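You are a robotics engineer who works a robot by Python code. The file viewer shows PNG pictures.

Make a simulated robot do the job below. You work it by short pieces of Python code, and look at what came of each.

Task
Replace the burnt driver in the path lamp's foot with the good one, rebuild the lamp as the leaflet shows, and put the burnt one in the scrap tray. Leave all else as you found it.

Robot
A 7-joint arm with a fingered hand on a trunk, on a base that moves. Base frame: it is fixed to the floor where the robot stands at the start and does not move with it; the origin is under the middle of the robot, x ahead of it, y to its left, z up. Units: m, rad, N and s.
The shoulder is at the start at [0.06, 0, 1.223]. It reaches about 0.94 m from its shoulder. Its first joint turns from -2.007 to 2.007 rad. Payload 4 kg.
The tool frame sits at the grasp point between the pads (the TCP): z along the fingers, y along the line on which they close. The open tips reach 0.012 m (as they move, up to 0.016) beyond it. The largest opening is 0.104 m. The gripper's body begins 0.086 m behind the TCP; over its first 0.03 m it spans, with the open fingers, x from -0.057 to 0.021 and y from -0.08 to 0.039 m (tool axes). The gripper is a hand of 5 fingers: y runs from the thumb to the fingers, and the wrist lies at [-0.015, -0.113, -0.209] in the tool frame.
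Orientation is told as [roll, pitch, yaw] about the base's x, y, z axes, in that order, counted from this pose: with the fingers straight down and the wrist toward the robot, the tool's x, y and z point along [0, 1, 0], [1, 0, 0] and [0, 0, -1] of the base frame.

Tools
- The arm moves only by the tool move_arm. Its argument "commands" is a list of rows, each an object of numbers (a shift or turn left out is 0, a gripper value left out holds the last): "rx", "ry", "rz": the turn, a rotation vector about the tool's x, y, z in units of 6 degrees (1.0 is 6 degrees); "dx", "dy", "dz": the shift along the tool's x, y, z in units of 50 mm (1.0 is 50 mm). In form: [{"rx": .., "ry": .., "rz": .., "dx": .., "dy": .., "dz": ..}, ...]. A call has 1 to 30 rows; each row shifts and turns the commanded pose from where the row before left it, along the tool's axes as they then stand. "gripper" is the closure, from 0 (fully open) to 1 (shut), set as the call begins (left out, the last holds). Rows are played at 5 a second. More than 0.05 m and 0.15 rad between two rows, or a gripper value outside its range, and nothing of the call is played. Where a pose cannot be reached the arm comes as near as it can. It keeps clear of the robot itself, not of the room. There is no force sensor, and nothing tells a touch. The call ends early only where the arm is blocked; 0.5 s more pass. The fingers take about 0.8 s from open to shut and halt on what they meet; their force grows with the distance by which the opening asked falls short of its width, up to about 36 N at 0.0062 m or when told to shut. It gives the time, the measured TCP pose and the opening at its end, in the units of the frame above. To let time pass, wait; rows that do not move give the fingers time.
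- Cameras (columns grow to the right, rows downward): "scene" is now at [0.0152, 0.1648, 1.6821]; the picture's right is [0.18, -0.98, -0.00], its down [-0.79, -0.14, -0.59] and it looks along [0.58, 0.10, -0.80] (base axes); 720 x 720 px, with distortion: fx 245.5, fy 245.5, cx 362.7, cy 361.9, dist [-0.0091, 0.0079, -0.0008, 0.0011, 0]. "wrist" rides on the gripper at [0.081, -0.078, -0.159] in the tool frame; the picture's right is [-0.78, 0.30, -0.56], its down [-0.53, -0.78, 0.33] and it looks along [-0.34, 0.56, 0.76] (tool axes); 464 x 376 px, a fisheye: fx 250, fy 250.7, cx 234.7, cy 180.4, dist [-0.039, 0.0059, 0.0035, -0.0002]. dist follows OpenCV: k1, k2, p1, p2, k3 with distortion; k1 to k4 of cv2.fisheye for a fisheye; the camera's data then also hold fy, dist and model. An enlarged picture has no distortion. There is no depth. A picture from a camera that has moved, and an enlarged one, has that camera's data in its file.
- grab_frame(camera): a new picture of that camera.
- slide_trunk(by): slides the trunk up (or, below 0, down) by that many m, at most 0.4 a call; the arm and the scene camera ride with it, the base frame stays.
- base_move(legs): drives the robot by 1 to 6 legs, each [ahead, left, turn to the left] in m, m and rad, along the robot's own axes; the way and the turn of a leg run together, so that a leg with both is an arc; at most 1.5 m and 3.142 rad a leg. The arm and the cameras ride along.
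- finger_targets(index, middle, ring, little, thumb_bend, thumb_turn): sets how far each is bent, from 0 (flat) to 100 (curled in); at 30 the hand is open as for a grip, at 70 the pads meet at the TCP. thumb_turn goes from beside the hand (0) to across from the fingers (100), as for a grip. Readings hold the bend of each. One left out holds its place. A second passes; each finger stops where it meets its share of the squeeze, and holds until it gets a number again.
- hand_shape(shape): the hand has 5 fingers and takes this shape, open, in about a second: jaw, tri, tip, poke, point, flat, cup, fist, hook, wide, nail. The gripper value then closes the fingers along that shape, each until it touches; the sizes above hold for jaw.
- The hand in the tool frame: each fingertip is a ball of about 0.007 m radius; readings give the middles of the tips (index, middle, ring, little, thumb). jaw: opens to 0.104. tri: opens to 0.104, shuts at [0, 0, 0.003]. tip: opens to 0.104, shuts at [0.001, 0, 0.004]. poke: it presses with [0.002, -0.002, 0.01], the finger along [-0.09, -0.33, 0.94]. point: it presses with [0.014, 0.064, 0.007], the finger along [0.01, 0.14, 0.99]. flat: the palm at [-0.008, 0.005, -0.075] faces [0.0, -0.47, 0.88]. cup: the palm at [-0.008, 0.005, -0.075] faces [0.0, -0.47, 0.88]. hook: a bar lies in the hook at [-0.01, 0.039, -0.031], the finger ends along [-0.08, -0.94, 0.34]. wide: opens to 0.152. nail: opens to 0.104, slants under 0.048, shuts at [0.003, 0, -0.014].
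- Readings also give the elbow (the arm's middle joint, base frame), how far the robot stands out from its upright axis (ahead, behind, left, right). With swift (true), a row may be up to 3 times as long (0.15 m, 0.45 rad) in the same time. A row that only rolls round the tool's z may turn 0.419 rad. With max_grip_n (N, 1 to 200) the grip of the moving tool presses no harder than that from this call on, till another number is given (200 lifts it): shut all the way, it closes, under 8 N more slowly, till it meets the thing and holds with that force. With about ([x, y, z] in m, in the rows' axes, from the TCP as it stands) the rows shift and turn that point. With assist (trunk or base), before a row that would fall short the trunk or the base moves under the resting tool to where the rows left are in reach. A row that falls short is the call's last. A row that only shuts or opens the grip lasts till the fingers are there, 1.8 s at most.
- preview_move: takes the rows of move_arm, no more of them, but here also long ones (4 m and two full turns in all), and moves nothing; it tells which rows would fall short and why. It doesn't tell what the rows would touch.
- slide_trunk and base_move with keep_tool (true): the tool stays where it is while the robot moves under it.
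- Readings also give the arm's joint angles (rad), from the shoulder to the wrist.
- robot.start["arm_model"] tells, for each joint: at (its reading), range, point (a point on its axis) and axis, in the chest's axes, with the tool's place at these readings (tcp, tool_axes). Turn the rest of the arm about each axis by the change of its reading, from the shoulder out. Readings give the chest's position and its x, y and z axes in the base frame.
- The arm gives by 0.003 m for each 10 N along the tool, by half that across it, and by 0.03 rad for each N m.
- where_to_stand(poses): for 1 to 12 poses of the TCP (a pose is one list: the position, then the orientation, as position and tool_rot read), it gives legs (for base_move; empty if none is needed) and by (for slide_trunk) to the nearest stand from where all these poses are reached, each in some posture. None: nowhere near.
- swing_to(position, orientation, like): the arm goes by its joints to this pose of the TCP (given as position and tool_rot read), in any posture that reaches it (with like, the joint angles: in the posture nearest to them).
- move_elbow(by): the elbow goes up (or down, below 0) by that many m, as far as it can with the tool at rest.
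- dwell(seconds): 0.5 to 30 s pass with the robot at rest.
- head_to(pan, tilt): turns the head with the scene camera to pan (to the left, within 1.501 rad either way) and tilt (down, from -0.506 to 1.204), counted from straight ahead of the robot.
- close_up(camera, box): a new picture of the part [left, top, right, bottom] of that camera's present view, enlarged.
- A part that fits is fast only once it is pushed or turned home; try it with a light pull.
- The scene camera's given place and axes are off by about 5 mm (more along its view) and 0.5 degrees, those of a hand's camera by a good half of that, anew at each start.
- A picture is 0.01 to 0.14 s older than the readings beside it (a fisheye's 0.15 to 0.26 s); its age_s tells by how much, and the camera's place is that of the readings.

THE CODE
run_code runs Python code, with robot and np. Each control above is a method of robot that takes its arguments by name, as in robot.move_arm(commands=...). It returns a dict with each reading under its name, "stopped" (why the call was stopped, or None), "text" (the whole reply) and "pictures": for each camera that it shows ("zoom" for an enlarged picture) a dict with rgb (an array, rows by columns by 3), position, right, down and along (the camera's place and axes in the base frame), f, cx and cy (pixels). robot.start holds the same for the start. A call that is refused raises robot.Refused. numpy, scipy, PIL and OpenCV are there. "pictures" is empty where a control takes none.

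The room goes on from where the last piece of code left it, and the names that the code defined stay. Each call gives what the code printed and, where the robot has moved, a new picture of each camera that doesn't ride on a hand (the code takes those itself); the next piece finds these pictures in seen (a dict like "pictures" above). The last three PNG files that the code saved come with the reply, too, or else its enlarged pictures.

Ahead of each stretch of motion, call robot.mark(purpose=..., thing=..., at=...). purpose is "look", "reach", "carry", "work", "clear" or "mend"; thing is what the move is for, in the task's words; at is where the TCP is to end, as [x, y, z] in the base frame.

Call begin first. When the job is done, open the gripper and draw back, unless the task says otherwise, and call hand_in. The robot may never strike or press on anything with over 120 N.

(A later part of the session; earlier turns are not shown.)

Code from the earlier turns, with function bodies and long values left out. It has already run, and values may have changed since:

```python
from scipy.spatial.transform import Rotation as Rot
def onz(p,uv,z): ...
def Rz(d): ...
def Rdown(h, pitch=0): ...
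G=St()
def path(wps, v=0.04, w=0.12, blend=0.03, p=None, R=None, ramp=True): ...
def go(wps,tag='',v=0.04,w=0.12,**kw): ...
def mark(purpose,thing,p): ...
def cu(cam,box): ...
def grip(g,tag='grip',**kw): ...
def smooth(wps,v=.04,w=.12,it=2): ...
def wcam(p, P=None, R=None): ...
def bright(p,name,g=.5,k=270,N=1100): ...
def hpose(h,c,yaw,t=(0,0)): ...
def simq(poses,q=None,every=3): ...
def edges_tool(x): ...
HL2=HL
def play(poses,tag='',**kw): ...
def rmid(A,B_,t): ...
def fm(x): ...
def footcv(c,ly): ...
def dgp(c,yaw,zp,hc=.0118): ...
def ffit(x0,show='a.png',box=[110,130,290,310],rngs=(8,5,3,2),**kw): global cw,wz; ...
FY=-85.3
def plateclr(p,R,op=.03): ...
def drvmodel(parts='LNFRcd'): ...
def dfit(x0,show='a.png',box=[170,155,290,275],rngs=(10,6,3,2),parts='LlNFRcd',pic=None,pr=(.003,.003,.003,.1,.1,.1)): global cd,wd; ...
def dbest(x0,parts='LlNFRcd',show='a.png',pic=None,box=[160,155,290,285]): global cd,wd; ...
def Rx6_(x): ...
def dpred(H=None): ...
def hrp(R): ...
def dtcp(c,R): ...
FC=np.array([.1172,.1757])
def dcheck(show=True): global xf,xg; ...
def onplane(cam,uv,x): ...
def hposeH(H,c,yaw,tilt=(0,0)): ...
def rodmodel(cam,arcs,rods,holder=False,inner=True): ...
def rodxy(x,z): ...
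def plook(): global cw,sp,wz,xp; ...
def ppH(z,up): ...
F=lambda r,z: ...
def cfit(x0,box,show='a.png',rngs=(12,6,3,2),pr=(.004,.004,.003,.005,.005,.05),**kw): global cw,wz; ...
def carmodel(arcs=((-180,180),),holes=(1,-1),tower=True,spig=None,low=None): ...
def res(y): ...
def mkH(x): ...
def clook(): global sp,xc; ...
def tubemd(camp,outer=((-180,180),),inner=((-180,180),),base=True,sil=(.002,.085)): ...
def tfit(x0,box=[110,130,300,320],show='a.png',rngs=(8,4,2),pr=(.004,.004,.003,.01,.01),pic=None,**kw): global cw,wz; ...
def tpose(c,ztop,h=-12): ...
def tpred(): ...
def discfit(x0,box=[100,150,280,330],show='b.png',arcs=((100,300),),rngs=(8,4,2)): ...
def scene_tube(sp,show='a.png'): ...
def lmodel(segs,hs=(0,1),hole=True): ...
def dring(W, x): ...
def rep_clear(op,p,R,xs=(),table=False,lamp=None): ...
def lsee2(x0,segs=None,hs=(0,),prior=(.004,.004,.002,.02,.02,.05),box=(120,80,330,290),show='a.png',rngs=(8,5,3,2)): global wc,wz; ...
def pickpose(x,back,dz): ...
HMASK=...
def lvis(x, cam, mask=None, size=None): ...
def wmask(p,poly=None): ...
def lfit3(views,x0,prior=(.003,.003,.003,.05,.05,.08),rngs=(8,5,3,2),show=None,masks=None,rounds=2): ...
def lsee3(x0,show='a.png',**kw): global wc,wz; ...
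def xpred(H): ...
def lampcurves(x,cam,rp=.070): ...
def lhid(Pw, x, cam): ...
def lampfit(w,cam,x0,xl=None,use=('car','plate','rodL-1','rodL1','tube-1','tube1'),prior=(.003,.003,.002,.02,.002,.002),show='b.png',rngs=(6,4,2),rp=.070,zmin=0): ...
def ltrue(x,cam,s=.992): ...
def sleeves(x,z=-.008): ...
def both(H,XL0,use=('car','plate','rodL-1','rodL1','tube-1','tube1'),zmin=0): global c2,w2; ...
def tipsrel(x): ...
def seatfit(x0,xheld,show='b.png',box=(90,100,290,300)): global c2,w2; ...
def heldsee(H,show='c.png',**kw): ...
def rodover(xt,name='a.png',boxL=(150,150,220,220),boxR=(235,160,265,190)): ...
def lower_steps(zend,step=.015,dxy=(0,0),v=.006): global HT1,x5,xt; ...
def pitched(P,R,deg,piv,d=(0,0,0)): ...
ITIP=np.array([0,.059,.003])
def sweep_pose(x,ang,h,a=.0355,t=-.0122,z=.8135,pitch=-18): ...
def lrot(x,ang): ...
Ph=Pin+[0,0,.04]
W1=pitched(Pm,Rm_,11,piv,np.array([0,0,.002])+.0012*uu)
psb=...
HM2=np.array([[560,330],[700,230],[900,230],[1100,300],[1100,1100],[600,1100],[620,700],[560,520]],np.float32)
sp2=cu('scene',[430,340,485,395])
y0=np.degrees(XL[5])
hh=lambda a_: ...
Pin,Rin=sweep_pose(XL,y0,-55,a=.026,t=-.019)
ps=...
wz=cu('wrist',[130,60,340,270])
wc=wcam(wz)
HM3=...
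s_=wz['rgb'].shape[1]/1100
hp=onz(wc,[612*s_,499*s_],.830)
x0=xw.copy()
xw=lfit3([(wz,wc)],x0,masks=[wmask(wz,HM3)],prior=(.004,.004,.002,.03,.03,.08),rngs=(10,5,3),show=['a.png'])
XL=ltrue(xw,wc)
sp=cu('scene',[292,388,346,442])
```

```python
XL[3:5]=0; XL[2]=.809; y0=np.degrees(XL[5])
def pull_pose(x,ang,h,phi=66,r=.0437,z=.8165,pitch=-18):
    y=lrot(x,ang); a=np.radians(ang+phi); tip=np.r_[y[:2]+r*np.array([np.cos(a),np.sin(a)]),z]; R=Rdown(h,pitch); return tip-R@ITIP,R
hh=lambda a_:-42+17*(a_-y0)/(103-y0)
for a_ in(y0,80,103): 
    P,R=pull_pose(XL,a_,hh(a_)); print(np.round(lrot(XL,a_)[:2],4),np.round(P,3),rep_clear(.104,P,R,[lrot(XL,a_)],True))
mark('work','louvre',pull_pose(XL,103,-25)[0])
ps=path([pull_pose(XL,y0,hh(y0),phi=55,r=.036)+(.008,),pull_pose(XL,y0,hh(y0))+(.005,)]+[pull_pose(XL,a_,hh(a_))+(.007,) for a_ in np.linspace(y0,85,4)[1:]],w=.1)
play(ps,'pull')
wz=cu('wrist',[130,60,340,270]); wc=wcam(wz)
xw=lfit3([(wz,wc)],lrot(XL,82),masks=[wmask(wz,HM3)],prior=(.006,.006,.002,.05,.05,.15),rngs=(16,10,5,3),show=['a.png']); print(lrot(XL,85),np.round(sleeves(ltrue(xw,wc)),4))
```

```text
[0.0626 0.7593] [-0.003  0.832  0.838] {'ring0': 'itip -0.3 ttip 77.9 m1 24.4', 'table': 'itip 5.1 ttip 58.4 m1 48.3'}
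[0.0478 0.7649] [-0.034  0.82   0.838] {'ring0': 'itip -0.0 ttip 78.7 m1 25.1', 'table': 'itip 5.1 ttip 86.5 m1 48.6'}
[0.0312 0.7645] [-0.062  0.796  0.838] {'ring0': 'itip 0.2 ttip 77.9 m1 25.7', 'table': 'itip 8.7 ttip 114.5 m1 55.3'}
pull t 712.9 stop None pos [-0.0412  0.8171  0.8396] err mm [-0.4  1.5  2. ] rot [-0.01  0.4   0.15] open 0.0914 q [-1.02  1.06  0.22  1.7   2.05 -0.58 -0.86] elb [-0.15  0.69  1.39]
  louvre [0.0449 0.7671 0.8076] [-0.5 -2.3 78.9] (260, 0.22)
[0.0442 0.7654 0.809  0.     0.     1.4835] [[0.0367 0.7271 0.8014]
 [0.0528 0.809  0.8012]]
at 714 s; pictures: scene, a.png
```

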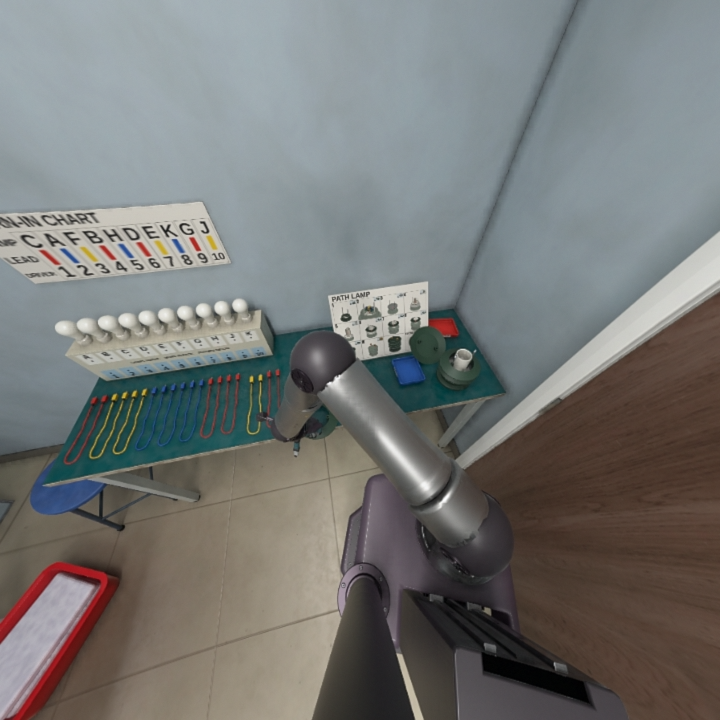

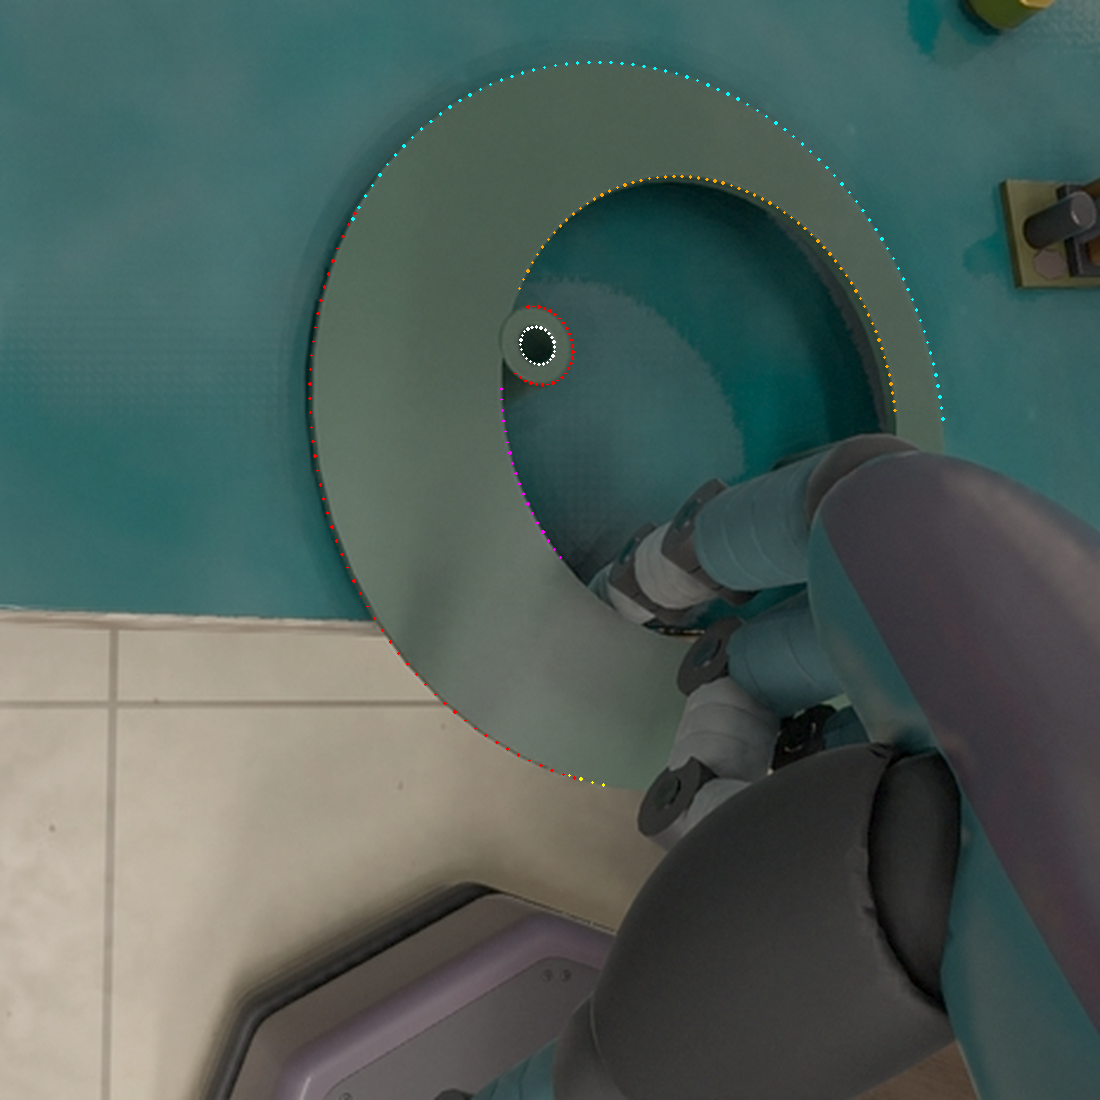

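```python
XL=ltrue(xw,wc); ns=sleeves(XL)[0]; tip0=G.p+G.R@ITIP; h0=hrp(G.R)[0]
wps=[]
for f in(.33,.66,1):
    d=Rz(21*f)@(tip0-ns); d[:2]*=1-.015*f; R=Rdown(h0+(-25-h0)*f,-18); wps.append((ns+d-R@ITIP,R,.007))
go(wps,'pull',w=.1)
XL[3:5]=0
wz=cu('wrist',[130,40,340,250]); wc=wcam(wz); HM4=HM3+np.array([0,105],np.float32)
xw=lfit3([(wz,wc)],lrot(XL,97),masks=[wmask(wz,HM4)],prior=(.006,.006,.002,.05,.05,.15),rngs=(16,10,5,3),show=['a.png']); print(np.round(sleeves(ltrue(xw,wc)),4))
```

```text
pull t 717.1 stop None pos [-0.0621  0.7966  0.8401] err mm [0.4 2.4 2.5] rot [ 0.12  0.12 -0.01] open 0.0987 q [-1.06  1.02  0.16  1.82  1.92 -0.47 -0.79] elb [-0.15  0.69  1.41]
  louvre [0.03   0.7721 0.8073] [-0.2 -1.2 98.4] (297, 0.21)
[[0.0357 0.7316 0.8012]
 [0.0234 0.8141 0.8007]]
at 717 s; pictures: scene, a.png
```

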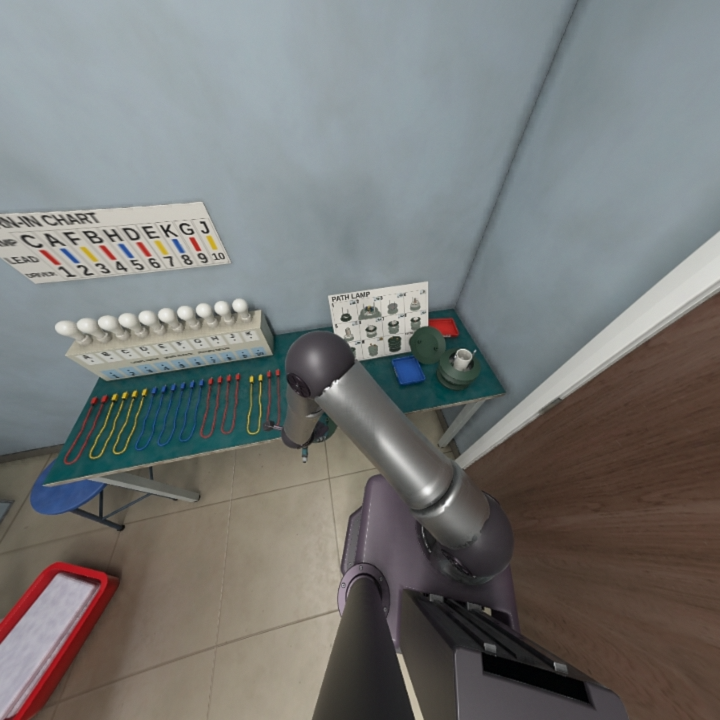

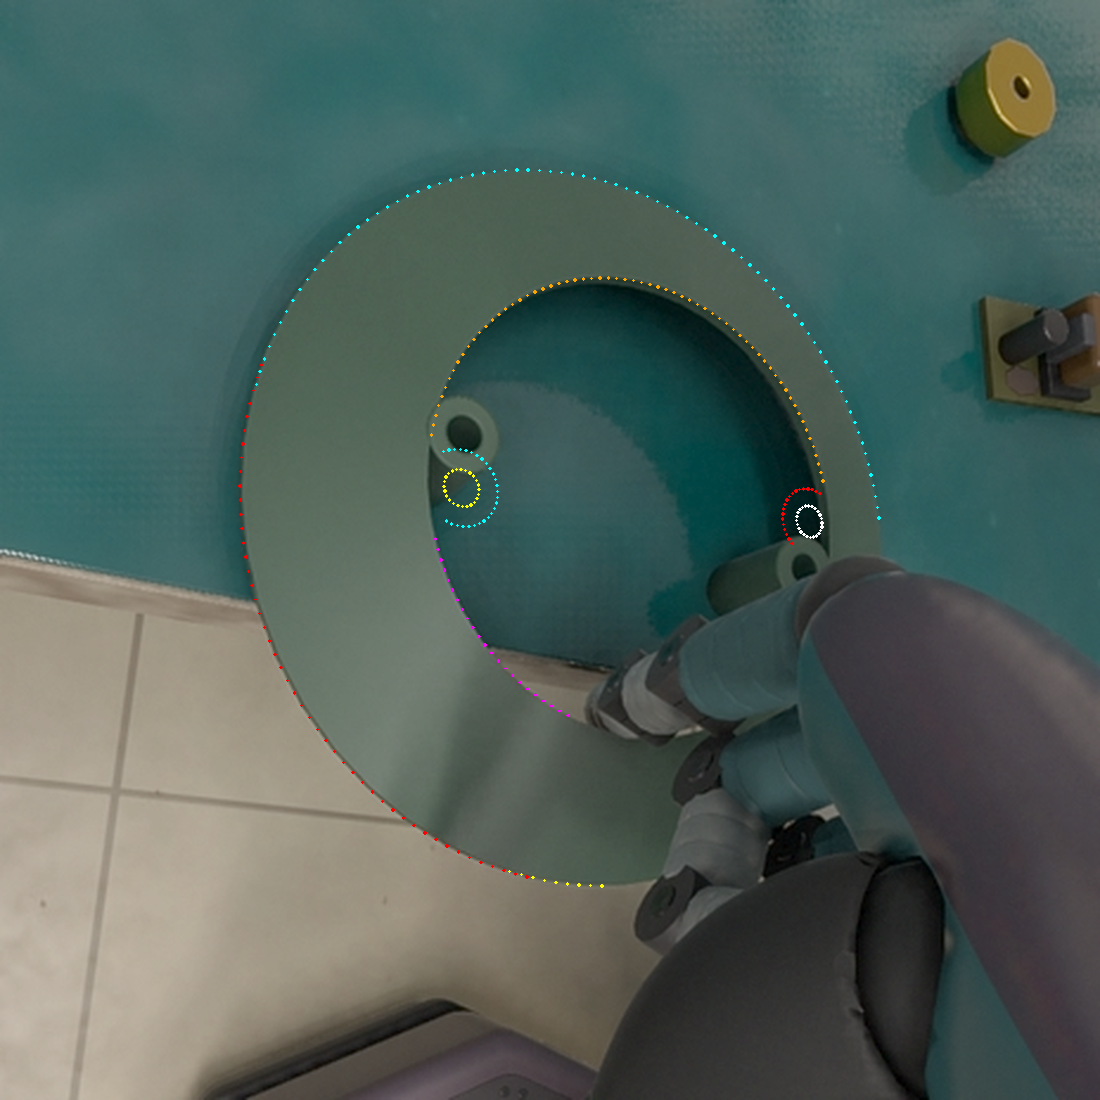

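```python
x0=xw.copy(); x0[5]=np.radians(83)
xw=lfit3([(wz,wc)],x0,masks=[wmask(wz,HM4)],prior=(.003,.003,.002,.05,.05,.1),rngs=(10,5,3),show=['a.png']); print(np.round(sleeves(ltrue(xw,wc)),4))
RHO=-15.
def pick3(x,back,dz):
    v=x.copy(); v[5]=np.radians(RHO-68.5); return pickpose(v,back,dz)
XL=xw.copy(); XL[3:5]=0; XL[2]=.8085
Ph,Rh=pick3(XL,.0075,.034); print(Ph,hrp(Rh))
for op,dz,back in((.042,.034,.0075),(.042,.02,.0075),(.042,.009,.004),(.03,.004,.004)): print(op,dz,rep_clear(op,*pick3(XL,back,dz),[XL],True))
P0=G.p.copy(); Rg=G.R.copy(); inw=np.r_[XL[:2]-(P0+Rg@ITIP)[:2],0]; inw/=np.linalg.norm(inw)
wa=[(P0+.009*inw+[0,0,.008],Rg,.008),(P0+.014*inw+[0,0,.026],Rg,.012)]
psa=path(wa,w=.12,ramp=False)
for P,R in psa: print(np.round(P,3),rep_clear(.104,P,R,[XL],True)['ring0'])
psb=path([(Ph+[-.004,.002,.02],rmid(Rg,Rh,.8),.02),(Ph,Rh,.012)],w=.13,p=psa[-1][0],R=Rg)
for P,R in psb: print(np.round(P,3),rep_clear(.042,P,R,[XL],True)['ring0'],'|',rep_clear(.08,P,R,[XL],True)['ring0'])
simq(psa+psb,every=2)
```

```text
louvre [0.0301 0.7721 0.8072] [-0.3 -1.2 84. ] (293, 0.2)
[[0.0252 0.7314 0.801 ]
 [0.034  0.8143 0.8007]]
[-0.0327  0.7881  0.8314] [-30.5  -7.5  18.8]
0.042 0.034 {'ring0': 'itip 5.7 ttip 5.1 m2 33.8', 'table': 'itip 26.7 ttip 48.3 m2 63.1'}
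0.042 0.02 {'ring0': 'itip 3.3 ttip 2.9 m2 21.1', 'table': 'itip 13.1 ttip 46.0 m1 50.3'}
0.042 0.009 {'ring0': 'i2 6.8 ttip 7.1 m2 9.7', 'table': 'itip 1.6 ttip 42.5 m1 38.8'}
0.03 0.004 {'ring0': 'i2 2.6 ttip 5.7 m2 5.1', 'table': 'itip 1.0 ttip 37.5 m1 34.1'}
[-0.058  0.794  0.842] itip 4.4 ttip 73.6 m1 28.3
[-0.053  0.795  0.846] itip 7.6 ttip 72.7 m1 31.6
[-0.051  0.795  0.855] itip 10.4 ttip 76.7 m1 40.3
[-0.049  0.795  0.864] itip 16.3 ttip 81.5 m1 49.1
[-0.047  0.794  0.862] itip 16.5 ttip 53.6 m1 50.0 | itip 13.9 ttip 67.6 m1 50.0
[-0.044  0.793  0.859] itip 16.0 ttip 46.8 m1 51.6 | itip 18.3 ttip 59.5 m1 51.6
[-0.042  0.792  0.856] itip 16.3 ttip 39.7 m1 52.8 | itip 22.5 ttip 51.1 m1 52.8
[-0.039  0.791  0.853] itip 17.2 ttip 32.5 m2 53.1 | itip 26.4 ttip 42.5 m2 53.1
[-0.036  0.79   0.848] itip 15.7 ttip 23.6 m2 49.2 | itip 27.5 ttip 32.9 m2 49.2
[-0.034  0.789  0.837] itip 8.3 ttip 10.8 m2 38.9 | itip 23.3 ttip 23.3 m2 38.9
[-0.033  0.788  0.831] itip 5.7 ttip 5.1 m2 33.8 | itip 21.7 ttip 20.2 m2 33.8
0 [-0.058  0.794  0.842] [-1.05  1.02  0.17  1.81  1.93 -0.48 -0.82] 0.0 elb [-0.15  0.69  1.4 ] wr [-0.1   0.8   1.08]
2 [-0.051  0.795  0.855] [-1.01  0.99  0.19  1.81  1.96 -0.51 -0.88] 0.0 elb [-0.15  0.68  1.41] wr [-0.1   0.8   1.09]
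4 [-0.047  0.794  0.862] [-1.06  0.98  0.17  1.81  1.94 -0.55 -0.83] 0.0 elb [-0.16  0.69  1.42] wr [-0.1   0.81  1.09]
6 [-0.042  0.792  0.856] [-1.26  1.05  0.07  1.77  1.87 -0.74 -0.63] 0.0 elb [-0.19  0.74  1.4 ] wr [-0.14  0.84  1.07]
8 [-0.036  0.79   0.848] [-1.4   1.16  0.01  1.68  1.86 -0.94 -0.52] 0.0 elb [-0.22  0.78  1.36] wr [-0.17  0.87  1.03]
10 [-0.033  0.788  0.831] [-1.46  1.26 -0.01  1.61  1.87 -1.03 -0.48] 0.0 elb [-0.23  0.8   1.33] wr [-0.18  0.88  0.99]
at 717 s; pictures: a.png
```

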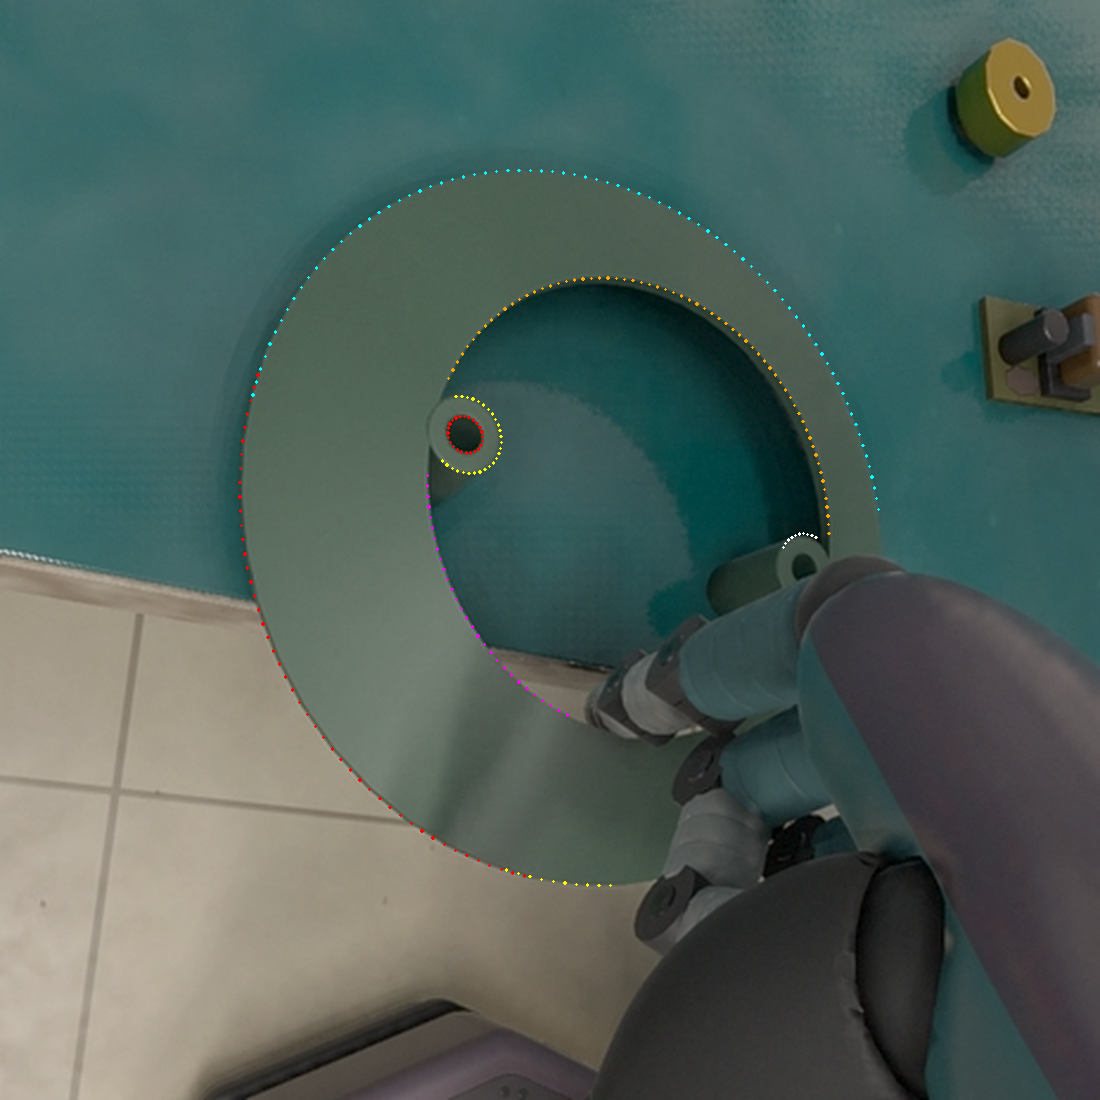

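```python
XL[5]-=np.pi
mark('reach','louvre',pick3(XL,.003,.003)[0])
play(psa,'out')
Ph,Rh=pick3(XL,.0075,.037)
play(path([(Ph+[-.004,.002,.018],rmid(Rg,Rh,.8),.02),(Ph,Rh,.012)],w=.13),'hover',gripper=.6)
xw=lsee3(XL,prior=(.004,.004,.002,.02,.02,.05),rngs=(12,8,5,3))
print(G.s['fingertips'],rep_clear(.042,G.p,G.R,[xw]),pick3(xw,.0075,.037)[0]-G.p)
```

```text
out t 718.6 stop None pos [-0.0502  0.7949  0.866 ] err mm [-1.7  0.3  2.4] rot [ 0.12  0.12 -0.12] open 0.0987 q [-1.    0.96  0.2   1.82  1.99 -0.51 -0.91] elb [-0.16  0.67  1.42]
hover t 720.7 stop None pos [-0.0334  0.7901  0.8368] err mm [-0.7  1.9  2.4] rot [0.11 0.12 0.14] open 0.0421 q [-1.47  1.24 -0.03  1.62  1.88 -1.01 -0.49] elb [-0.23  0.8   1.33]
  louvre [0.0299 0.7724 0.8064] [ -0.2  -0.1 -95.8] (269, 0.23)
[[0.0005, 0.0279, 0.0035], [-0.0084, -0.0042, -0.0475], [-0.0249, -0.007, -0.0551], [-0.037, -0.0079, -0.0627], [0.0008, -0.0289, 0.003]] {'ring0': 'itip 9.6 ttip 8.8 m2 38.4'} [-0.0002  0.0004 -0.0021]
at 721 s; pictures: scene, a.png
```

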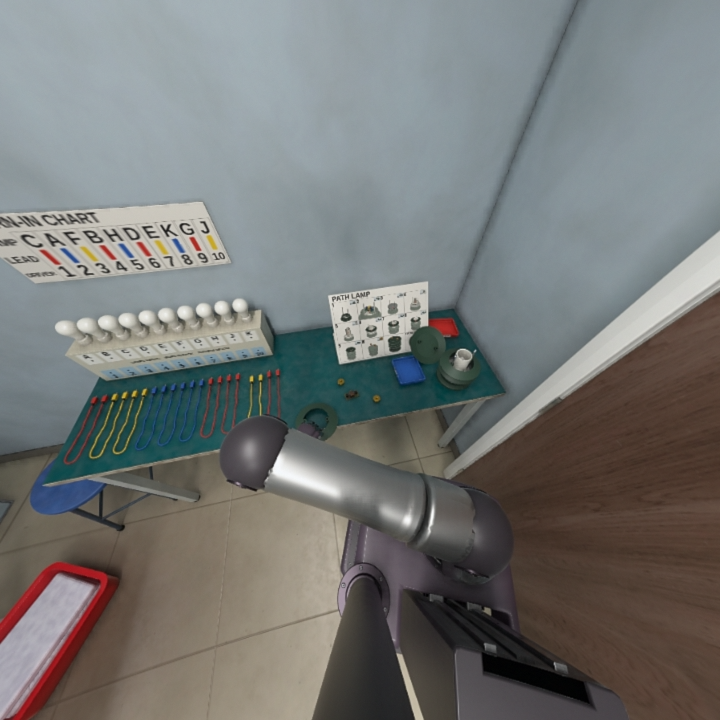

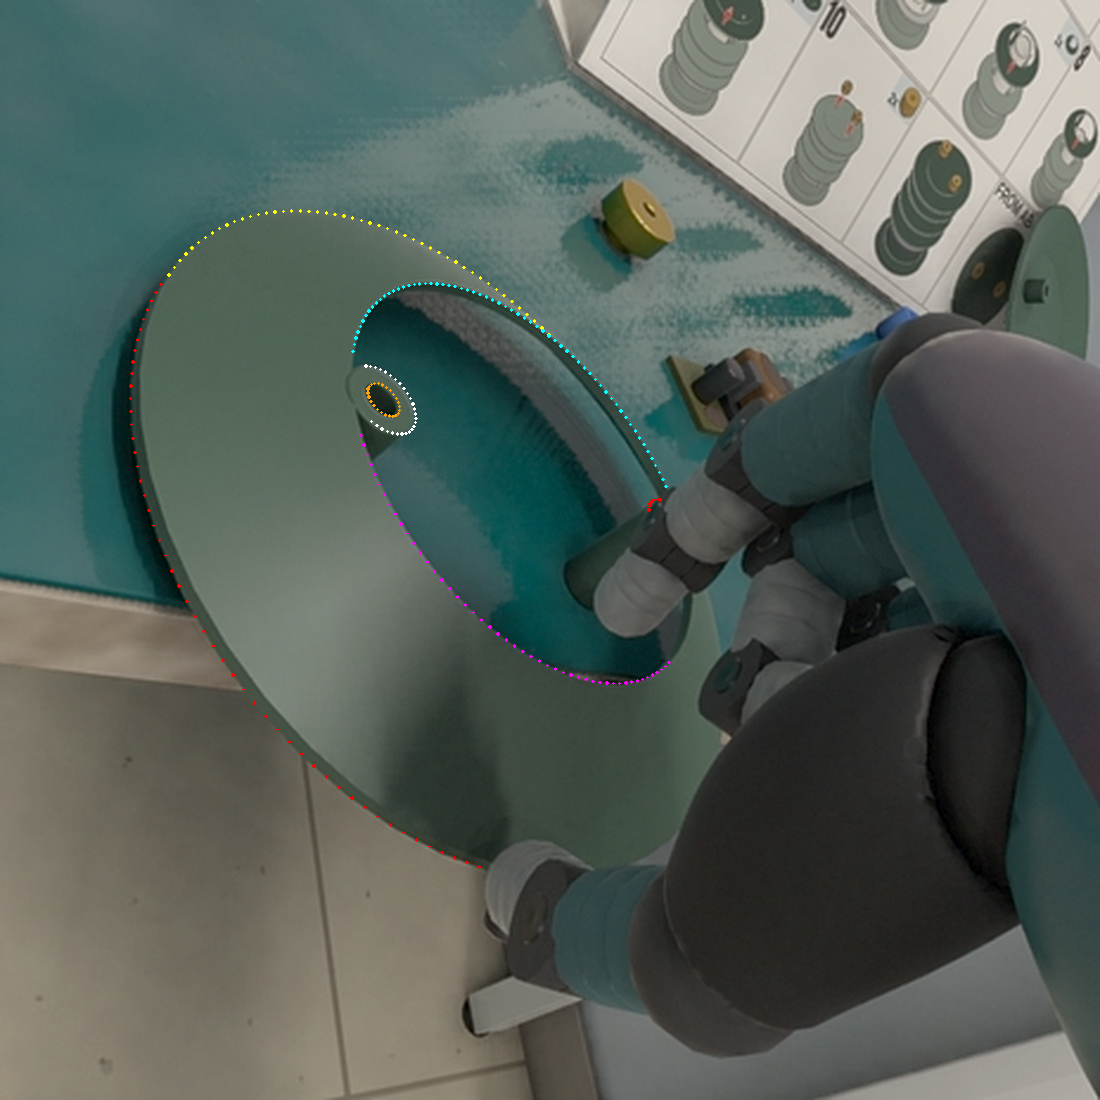

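```python
go([pick3(xw,.008,.029),pick3(xw,.0075,.016),pick3(xw,.004,.009)],'down',v=.006)
go([pick3(xw,.004,.004)],'half',v=.003,gripper=.70,max_grip_n=12)
print(G.s['fingertips'],G.s['bend'])
grip(1.0,max_grip_n=12)
x3=lsee3(xw+[0,0,.002,0,.04,0],rngs=(12,8,5,3),show='b.png')
assert np.abs(np.degrees(x3[3:5])).max()<7 and G.s['opening']<.022
H3=mkH(x3)
mark('carry','louvre',hpose(HL2,[FC[0],FC[1],.93],FY+12)[0])
go([(G.p+[-.001,0,.025],G.R)],'lift',v=.008)
x4=lsee3(xpred(H3),rngs=(12,8,5,3)); print(G.s['fingertips'],G.s['bend'],G.s['opening'])
```

```text
down t 722.5 stop None pos [-0.0309  0.7887  0.8068] err mm [-1.3  1.   2.5] rot [0.03 0.09 0.18] open 0.0421 q [-1.47  1.32 -0.03  1.57  1.87 -1.   -0.46] elb [-0.23  0.81  1.31]
half t 723.6 stop None pos [-0.0314  0.7896  0.8012] err mm [-1.8  1.9  1.9] rot [0.03 0.09 0.18] open 0.0278 q [-1.47  1.34 -0.02  1.55  1.86 -1.   -0.46] elb [-0.23  0.81  1.3 ]
[[0.0013, 0.0188, 0.0047], [-0.0086, -0.0045, -0.0484], [-0.025, -0.0065, -0.0559], [-0.037, -0.0079, -0.0627], [-0.0004, -0.0183, 0.0039]] [60.0, 94.0, 96.0, 97.0, 60.0, 100.0]
grip t 725.1 stop None pos [-0.0316  0.7894  0.8007] err mm [-2.1  1.7  1.4] rot [-0.03  0.32  0.18] open 0.0143 q [-1.47  1.34 -0.02  1.55  1.86 -1.   -0.46] elb [-0.23  0.81  1.3 ]
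   tips [[0.0021, 0.0073, 0.0014], [-0.0083, -0.0034, -0.0529], [-0.0248, -0.0073, -0.0606], [-0.0351, -0.0082, -0.0673], [0.0009, -0.0106, 0.0018]] [71.0, 97.0, 99.0, 100.0, 65.0, 100.0]
  louvre [0.0192 0.7778 0.8134] [   2.2    2.6 -106.1] (67, 0.61)
lift t 726.6 stop None pos [-0.0319  0.789   0.8265] err mm [-1.4  1.4  2.2] rot [-0.03  0.32  0.18] open 0.0144 q [-1.47  1.26 -0.03  1.6   1.88 -1.   -0.48] elb [-0.23  0.8   1.33]
  louvre [0.0179 0.7767 0.8389] [  -1.4    5.  -107.6] (56, 0.9)
[[-0.0002, 0.0084, 0.0021], [-0.0084, -0.0022, -0.0575], [-0.0252, -0.0044, -0.0644], [-0.0376, -0.0055, -0.0694], [0.001, -0.0107, 0.0011]] [71.0, 100.0, 100.0, 100.0, 65.0, 100.0] 0.0144
at 727 s; pictures: scene, b.png, a.png
```

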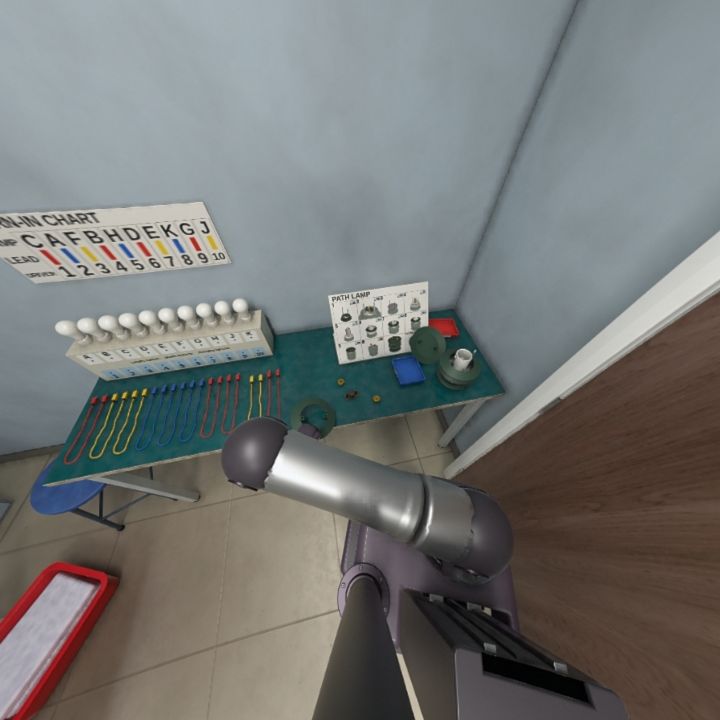

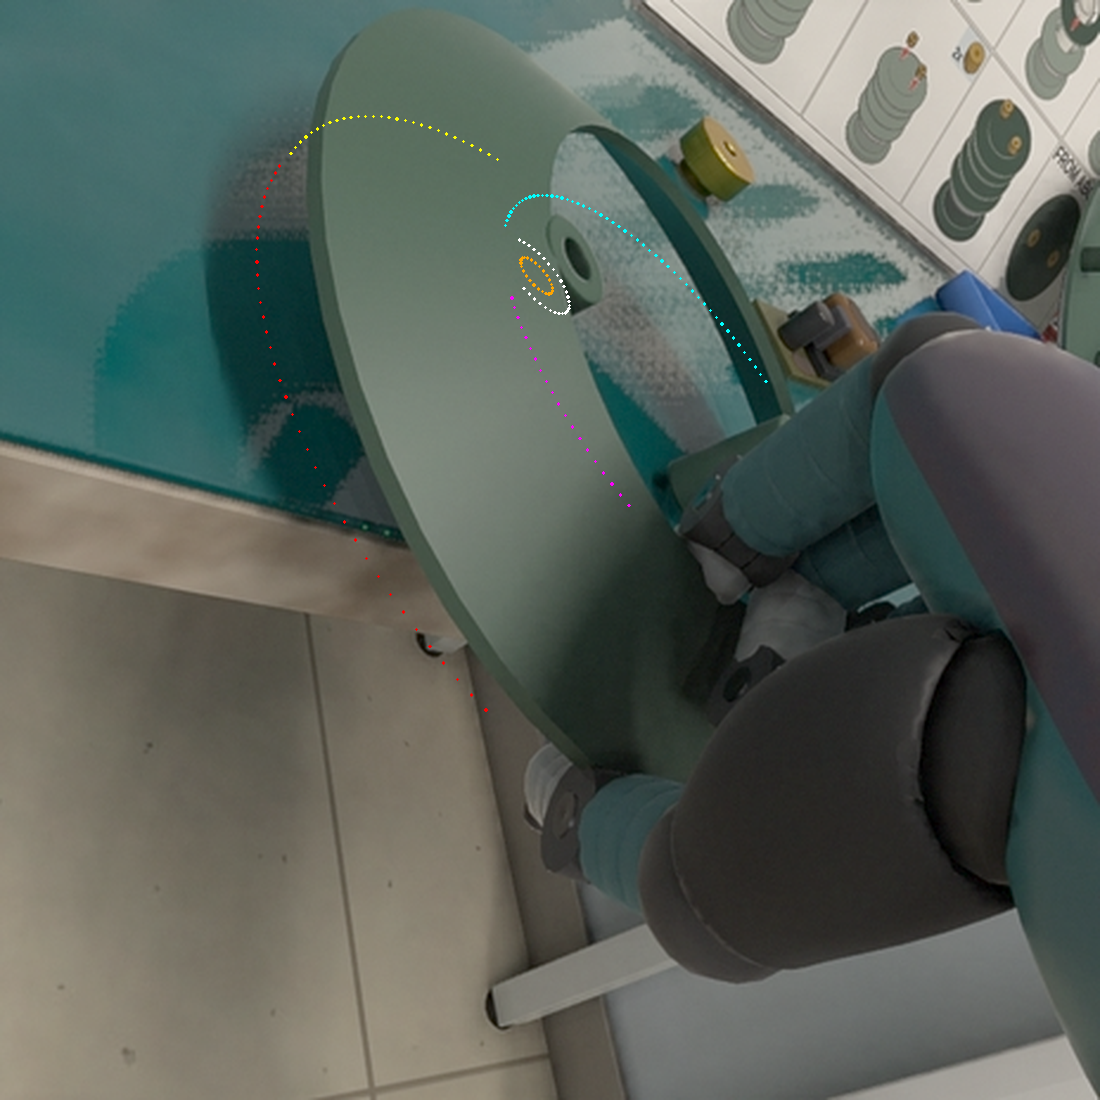

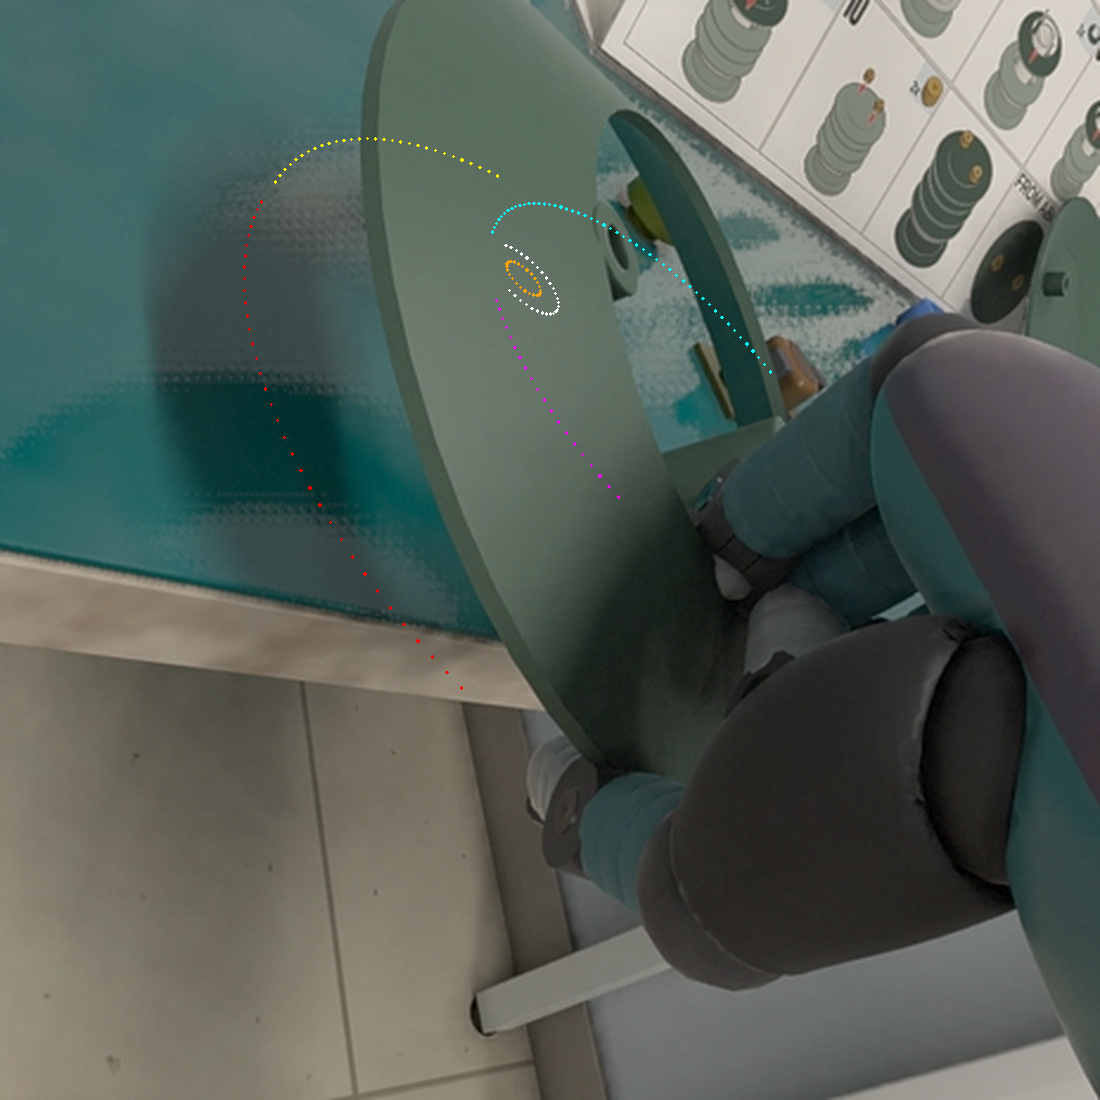

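```python
wz=cu('wrist',[120,50,330,260]); wc=wcam(wz); HM5=HMASK+np.array([0,157],np.float32)
base=xw+[0,0,.027,0,0,0]
u_=np.array([np.cos(np.radians(RHO)),np.sin(np.radians(RHO)),0]); pv=base[:3]-.064*u_+[0,0,.01]
res=[]
import io,contextlib
for rl in(15,22,29):
  for pt in(0,-6):
    ax=u_*np.cos(np.radians(28))+[0,0,np.sin(np.radians(28))]
    Q=Rot.from_rotvec(np.array([-u_[1],u_[0],0])*np.radians(pt)).as_matrix()@Rot.from_rotvec(ax*np.radians(rl)).as_matrix()
    Rl=Q@Rz(np.degrees(base[5])); cl=pv+Q@(base[:3]-pv)
    x0=xpred(((cl-G.p)@G.R,G.R.T@Rl))
    f=io.StringIO()
    with contextlib.redirect_stdout(f):
        try: x=lfit3([(wz,wc)],x0,masks=[wmask(wz,HM5)],prior=(.005,.005,.005,.1,.1,.15),rngs=(24,16,10,5,3))
        except Exception as e: continue
    print(rl,pt,f.getvalue().strip()); res.append(x)
```

```text
15 0 louvre [0.0106 0.8141 0.8582] [ 20.9  -1.2 -83.8] (118, 0.63)
15 -6 louvre [0.0291 0.7795 0.8455] [ 14.3 -10.6 -88.2] (180, 0.21)
22 0 louvre [0.0268 0.7842 0.8397] [ 22.2  -8.5 -94.2] (162, 0.61)
22 -6 louvre [0.0299 0.7789 0.8451] [ 14.2 -10.7 -89.8] (182, 0.19)
29 0 louvre [0.0376 0.7867 0.8427] [ 22.1  -9.6 -84.1] (149, 0.41)
29 -6 louvre [0.0352 0.7867 0.8426] [ 22.9 -11.1 -81.3] (160, 0.53)
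at 727 s; pictures: 1136_zoom.png
```

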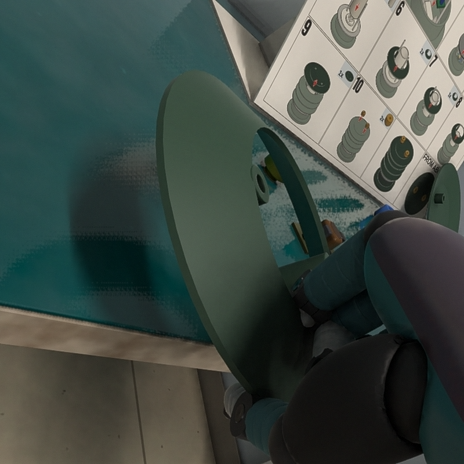

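```python
x4=lfit3([(wz,wc)],res[3],masks=[wmask(wz,HM5)],prior=(.003,.003,.003,.05,.05,.1),rngs=(8,5,3),show=['a.png'])
xt=ltrue(x4,wc); HT1=mkH(xt)
Pt,Rt=hposeH(HT1,[.119,.175,.987],-84.7,(0,0)); print(Pt,hrp(Rt),HT1[0],edges_tool(x4))
Pl,Rl=hposeH(HT1,[.119,.175,.935],-84.7,(0,0)); print(rep_clear(.014,Pl,Rl,[np.r_[.119,.175,.888,0,0,-1.48]],lamp=np.r_[.119,.175,-85]))
print('wrist',Pt+Rt@[-.015,-.113,-.209],'cam',Pt+Rt@[.081,-.078,-.159])
sp=cu('scene',[288,388,342,442]); bright(sp,'b.png')
```

```text
louvre [0.0299 0.7789 0.845 ] [ 14.2 -10.7 -89.8] (182, 0.22)
[0.0563 0.1729 0.9756] [-24.8 -25.2  16.5] [ 0.0207  0.06   -0.0054] [[ 0.0178 -0.0158 -0.0259]
 [ 0.0165 -0.015  -0.0285]
 [ 0.0116  0.0189 -0.0318]
 [ 0.0104  0.0197 -0.0344]]
{'ring0': 'itip 8.7 ttip 13.3 m2 43.0', 'tube': 'i2 2.7 ttip 38.8 m1 13.0', 'plate': 'itip 64.3 ttip 60.6 m2 97.0', 'rods': 'i1 27.8 ttip 72.8 palm 32.4'}
wrist [-0.0718  0.2958  1.1342] cam [0.0013 0.34   1.059 ]
at 727 s; pictures: a.png, b.png
```

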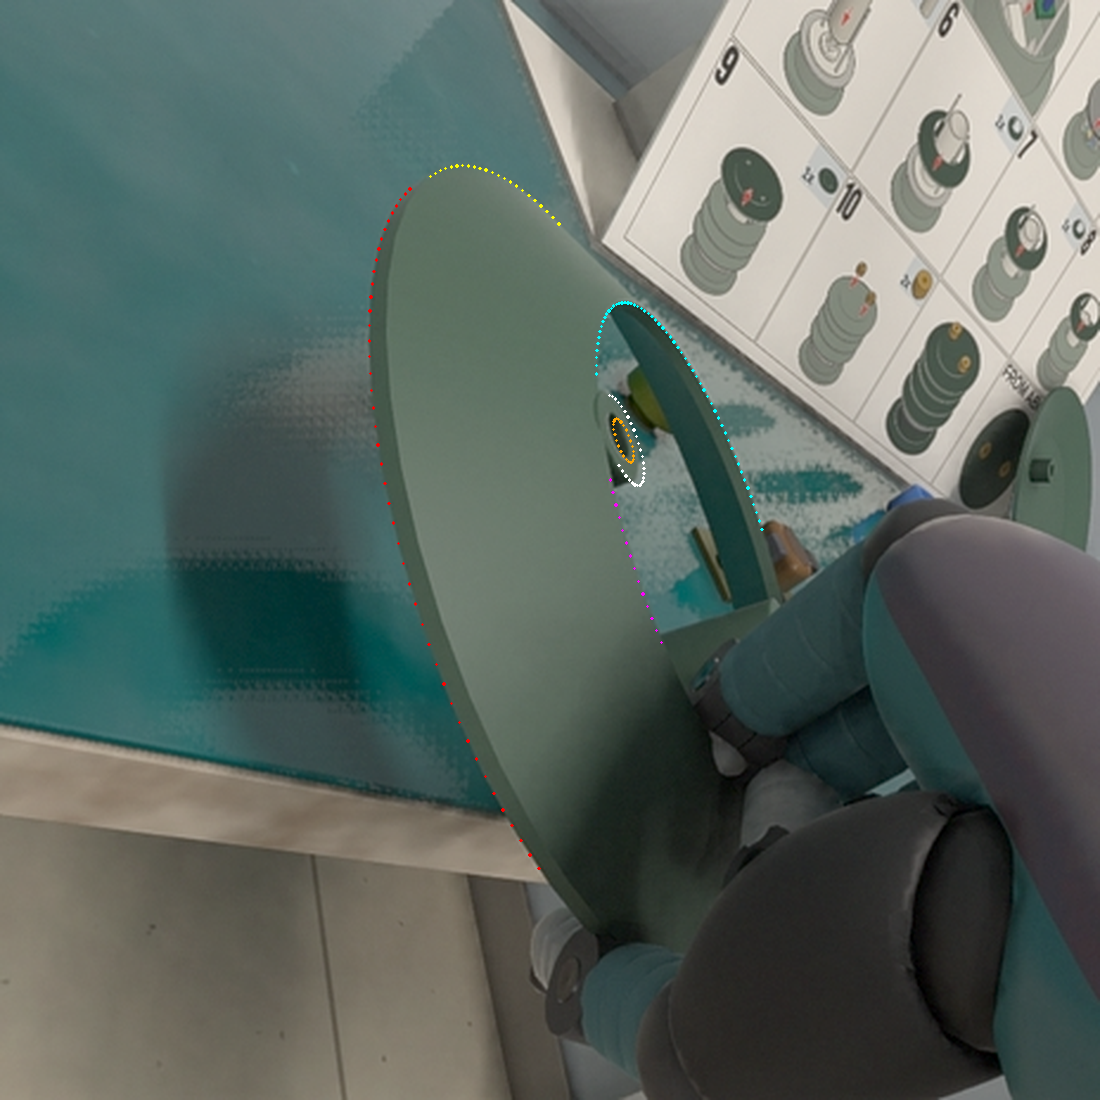

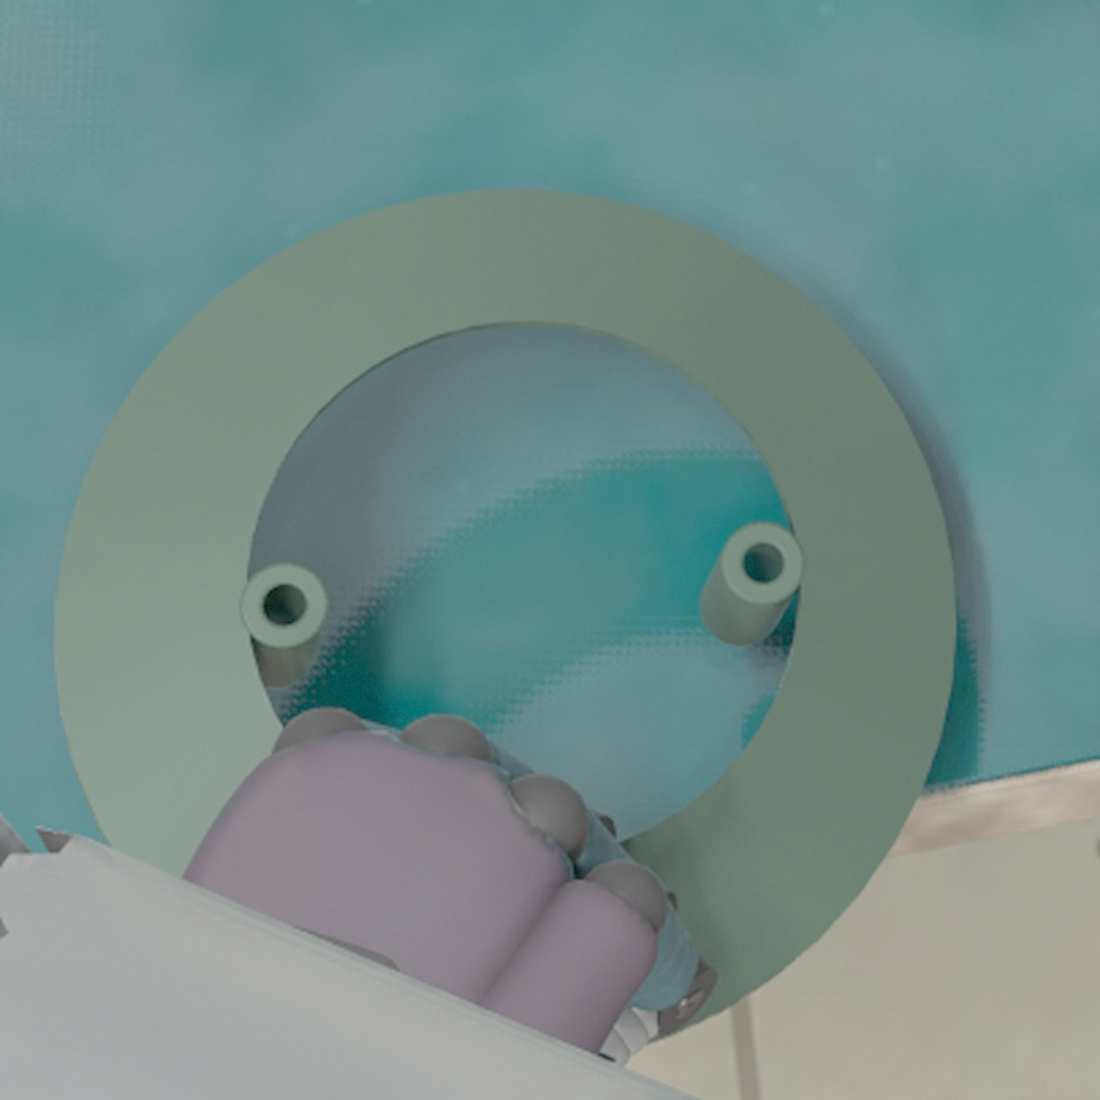

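```python
Pt,Rt=hposeH(HT1,[.1195,.1745,.987],-84.7,(0,0))
P0=G.p.copy()
ps=smooth([(P0+[.005,-.02,.035],rmid(G.R,Rt,.15),.025),(np.r_[-.005,.60,.93],rmid(G.R,Rt,.6),.04),(np.r_[.01,.36,Pt[2]+.004],rmid(G.R,Rt,.95),.045),(Pt+[-.01,.03,.006],Rt,.035),(Pt,Rt,.015)],w=.08)
for P,R in ps:
    cc=P+R@HT1[0]; dd=np.linalg.norm(cc[:2]-FC[:2]); assert dd>.175 or cc[2]>.975
simq(ps,every=4)
play(ps,'carry L3')
BOX5=[120,50,330,260]
def heldsee(H,show='c.png',box=None,rngs=(8,5,3,2),prior=(.002,.002,.002,.03,.03,.04)):
    global wz,wc
    wz=cu('wrist',BOX5); wc=wcam(wz); xp=xpred(H); cpos=np.array(wc['position']); xp[:3]=cpos+(xp[:3]-cpos)/.992
    x=lfit3([(wz,wc)],xp,masks=[wmask(wz,HM5)],prior=prior,rngs=rngs,show=[show]); xt=ltrue(x,wc); print('  held true',np.round(xt[:3],4),G.s['fingertips'][0],G.s['fingertips'][4]); return x,xt
x5,xt=heldsee(HT1,show='a.png',rngs=(12,8,5,3))
w2=cu('wrist',[110,90,310,290]); bright(w2,'b.png')
```

```text
0 [-0.028  0.778  0.838] [-1.46  1.24 -0.04  1.64  1.87 -1.   -0.5 ] 0.0 elb [-0.23  0.8   1.34] wr [-0.17  0.87  1.  ]
4 [-0.013  0.667  0.902] [-1.36  1.02 -0.14  1.96  1.72 -0.88 -0.53] 0.0 elb [-0.22  0.75  1.41] wr [-0.15  0.77  1.06]
8 [0.001 0.51  0.949] [-1.16  0.88 -0.35  2.25  1.23 -0.73 -0.38] 0.0 elb [-0.19  0.69  1.45] wr [-0.13  0.63  1.11]
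12 [0.015 0.346 0.978] [-0.71  0.81 -0.49  2.29  0.53 -0.72 -0.22] 0.0 elb [-0.15  0.59  1.46] wr [-0.11  0.47  1.14]
16 [0.044 0.217 0.981] [-0.32  0.85 -0.5   2.08  0.1  -0.66 -0.12] 0.0 elb [-0.12  0.49  1.45] wr [-0.08  0.34  1.14]
19 [0.057 0.172 0.976] [-0.2   0.89 -0.48  1.96 -0.01 -0.62 -0.08] 0.0 elb [-0.12  0.46  1.44] wr [-0.07  0.3   1.13]
carry L3 t 731.0 stop None pos [0.0563 0.1734 0.9756] err mm [-0.5  1.  -0. ] rot [0.2  0.34 0.06] open 0.0135 q [-0.21  0.9  -0.49  1.97 -0.03 -0.62 -0.06] elb [-0.12  0.46  1.44]
  louvre [0.1208 0.1757 0.988 ] [  3.   -1.1 -82. ] (176, 0.23)
  held true [0.1198 0.1771 0.9885] [0.0026, 0.0067, 0.0024] [0.001, -0.0107, 0.0011]
at 731 s; pictures: scene, a.png, b.png
```

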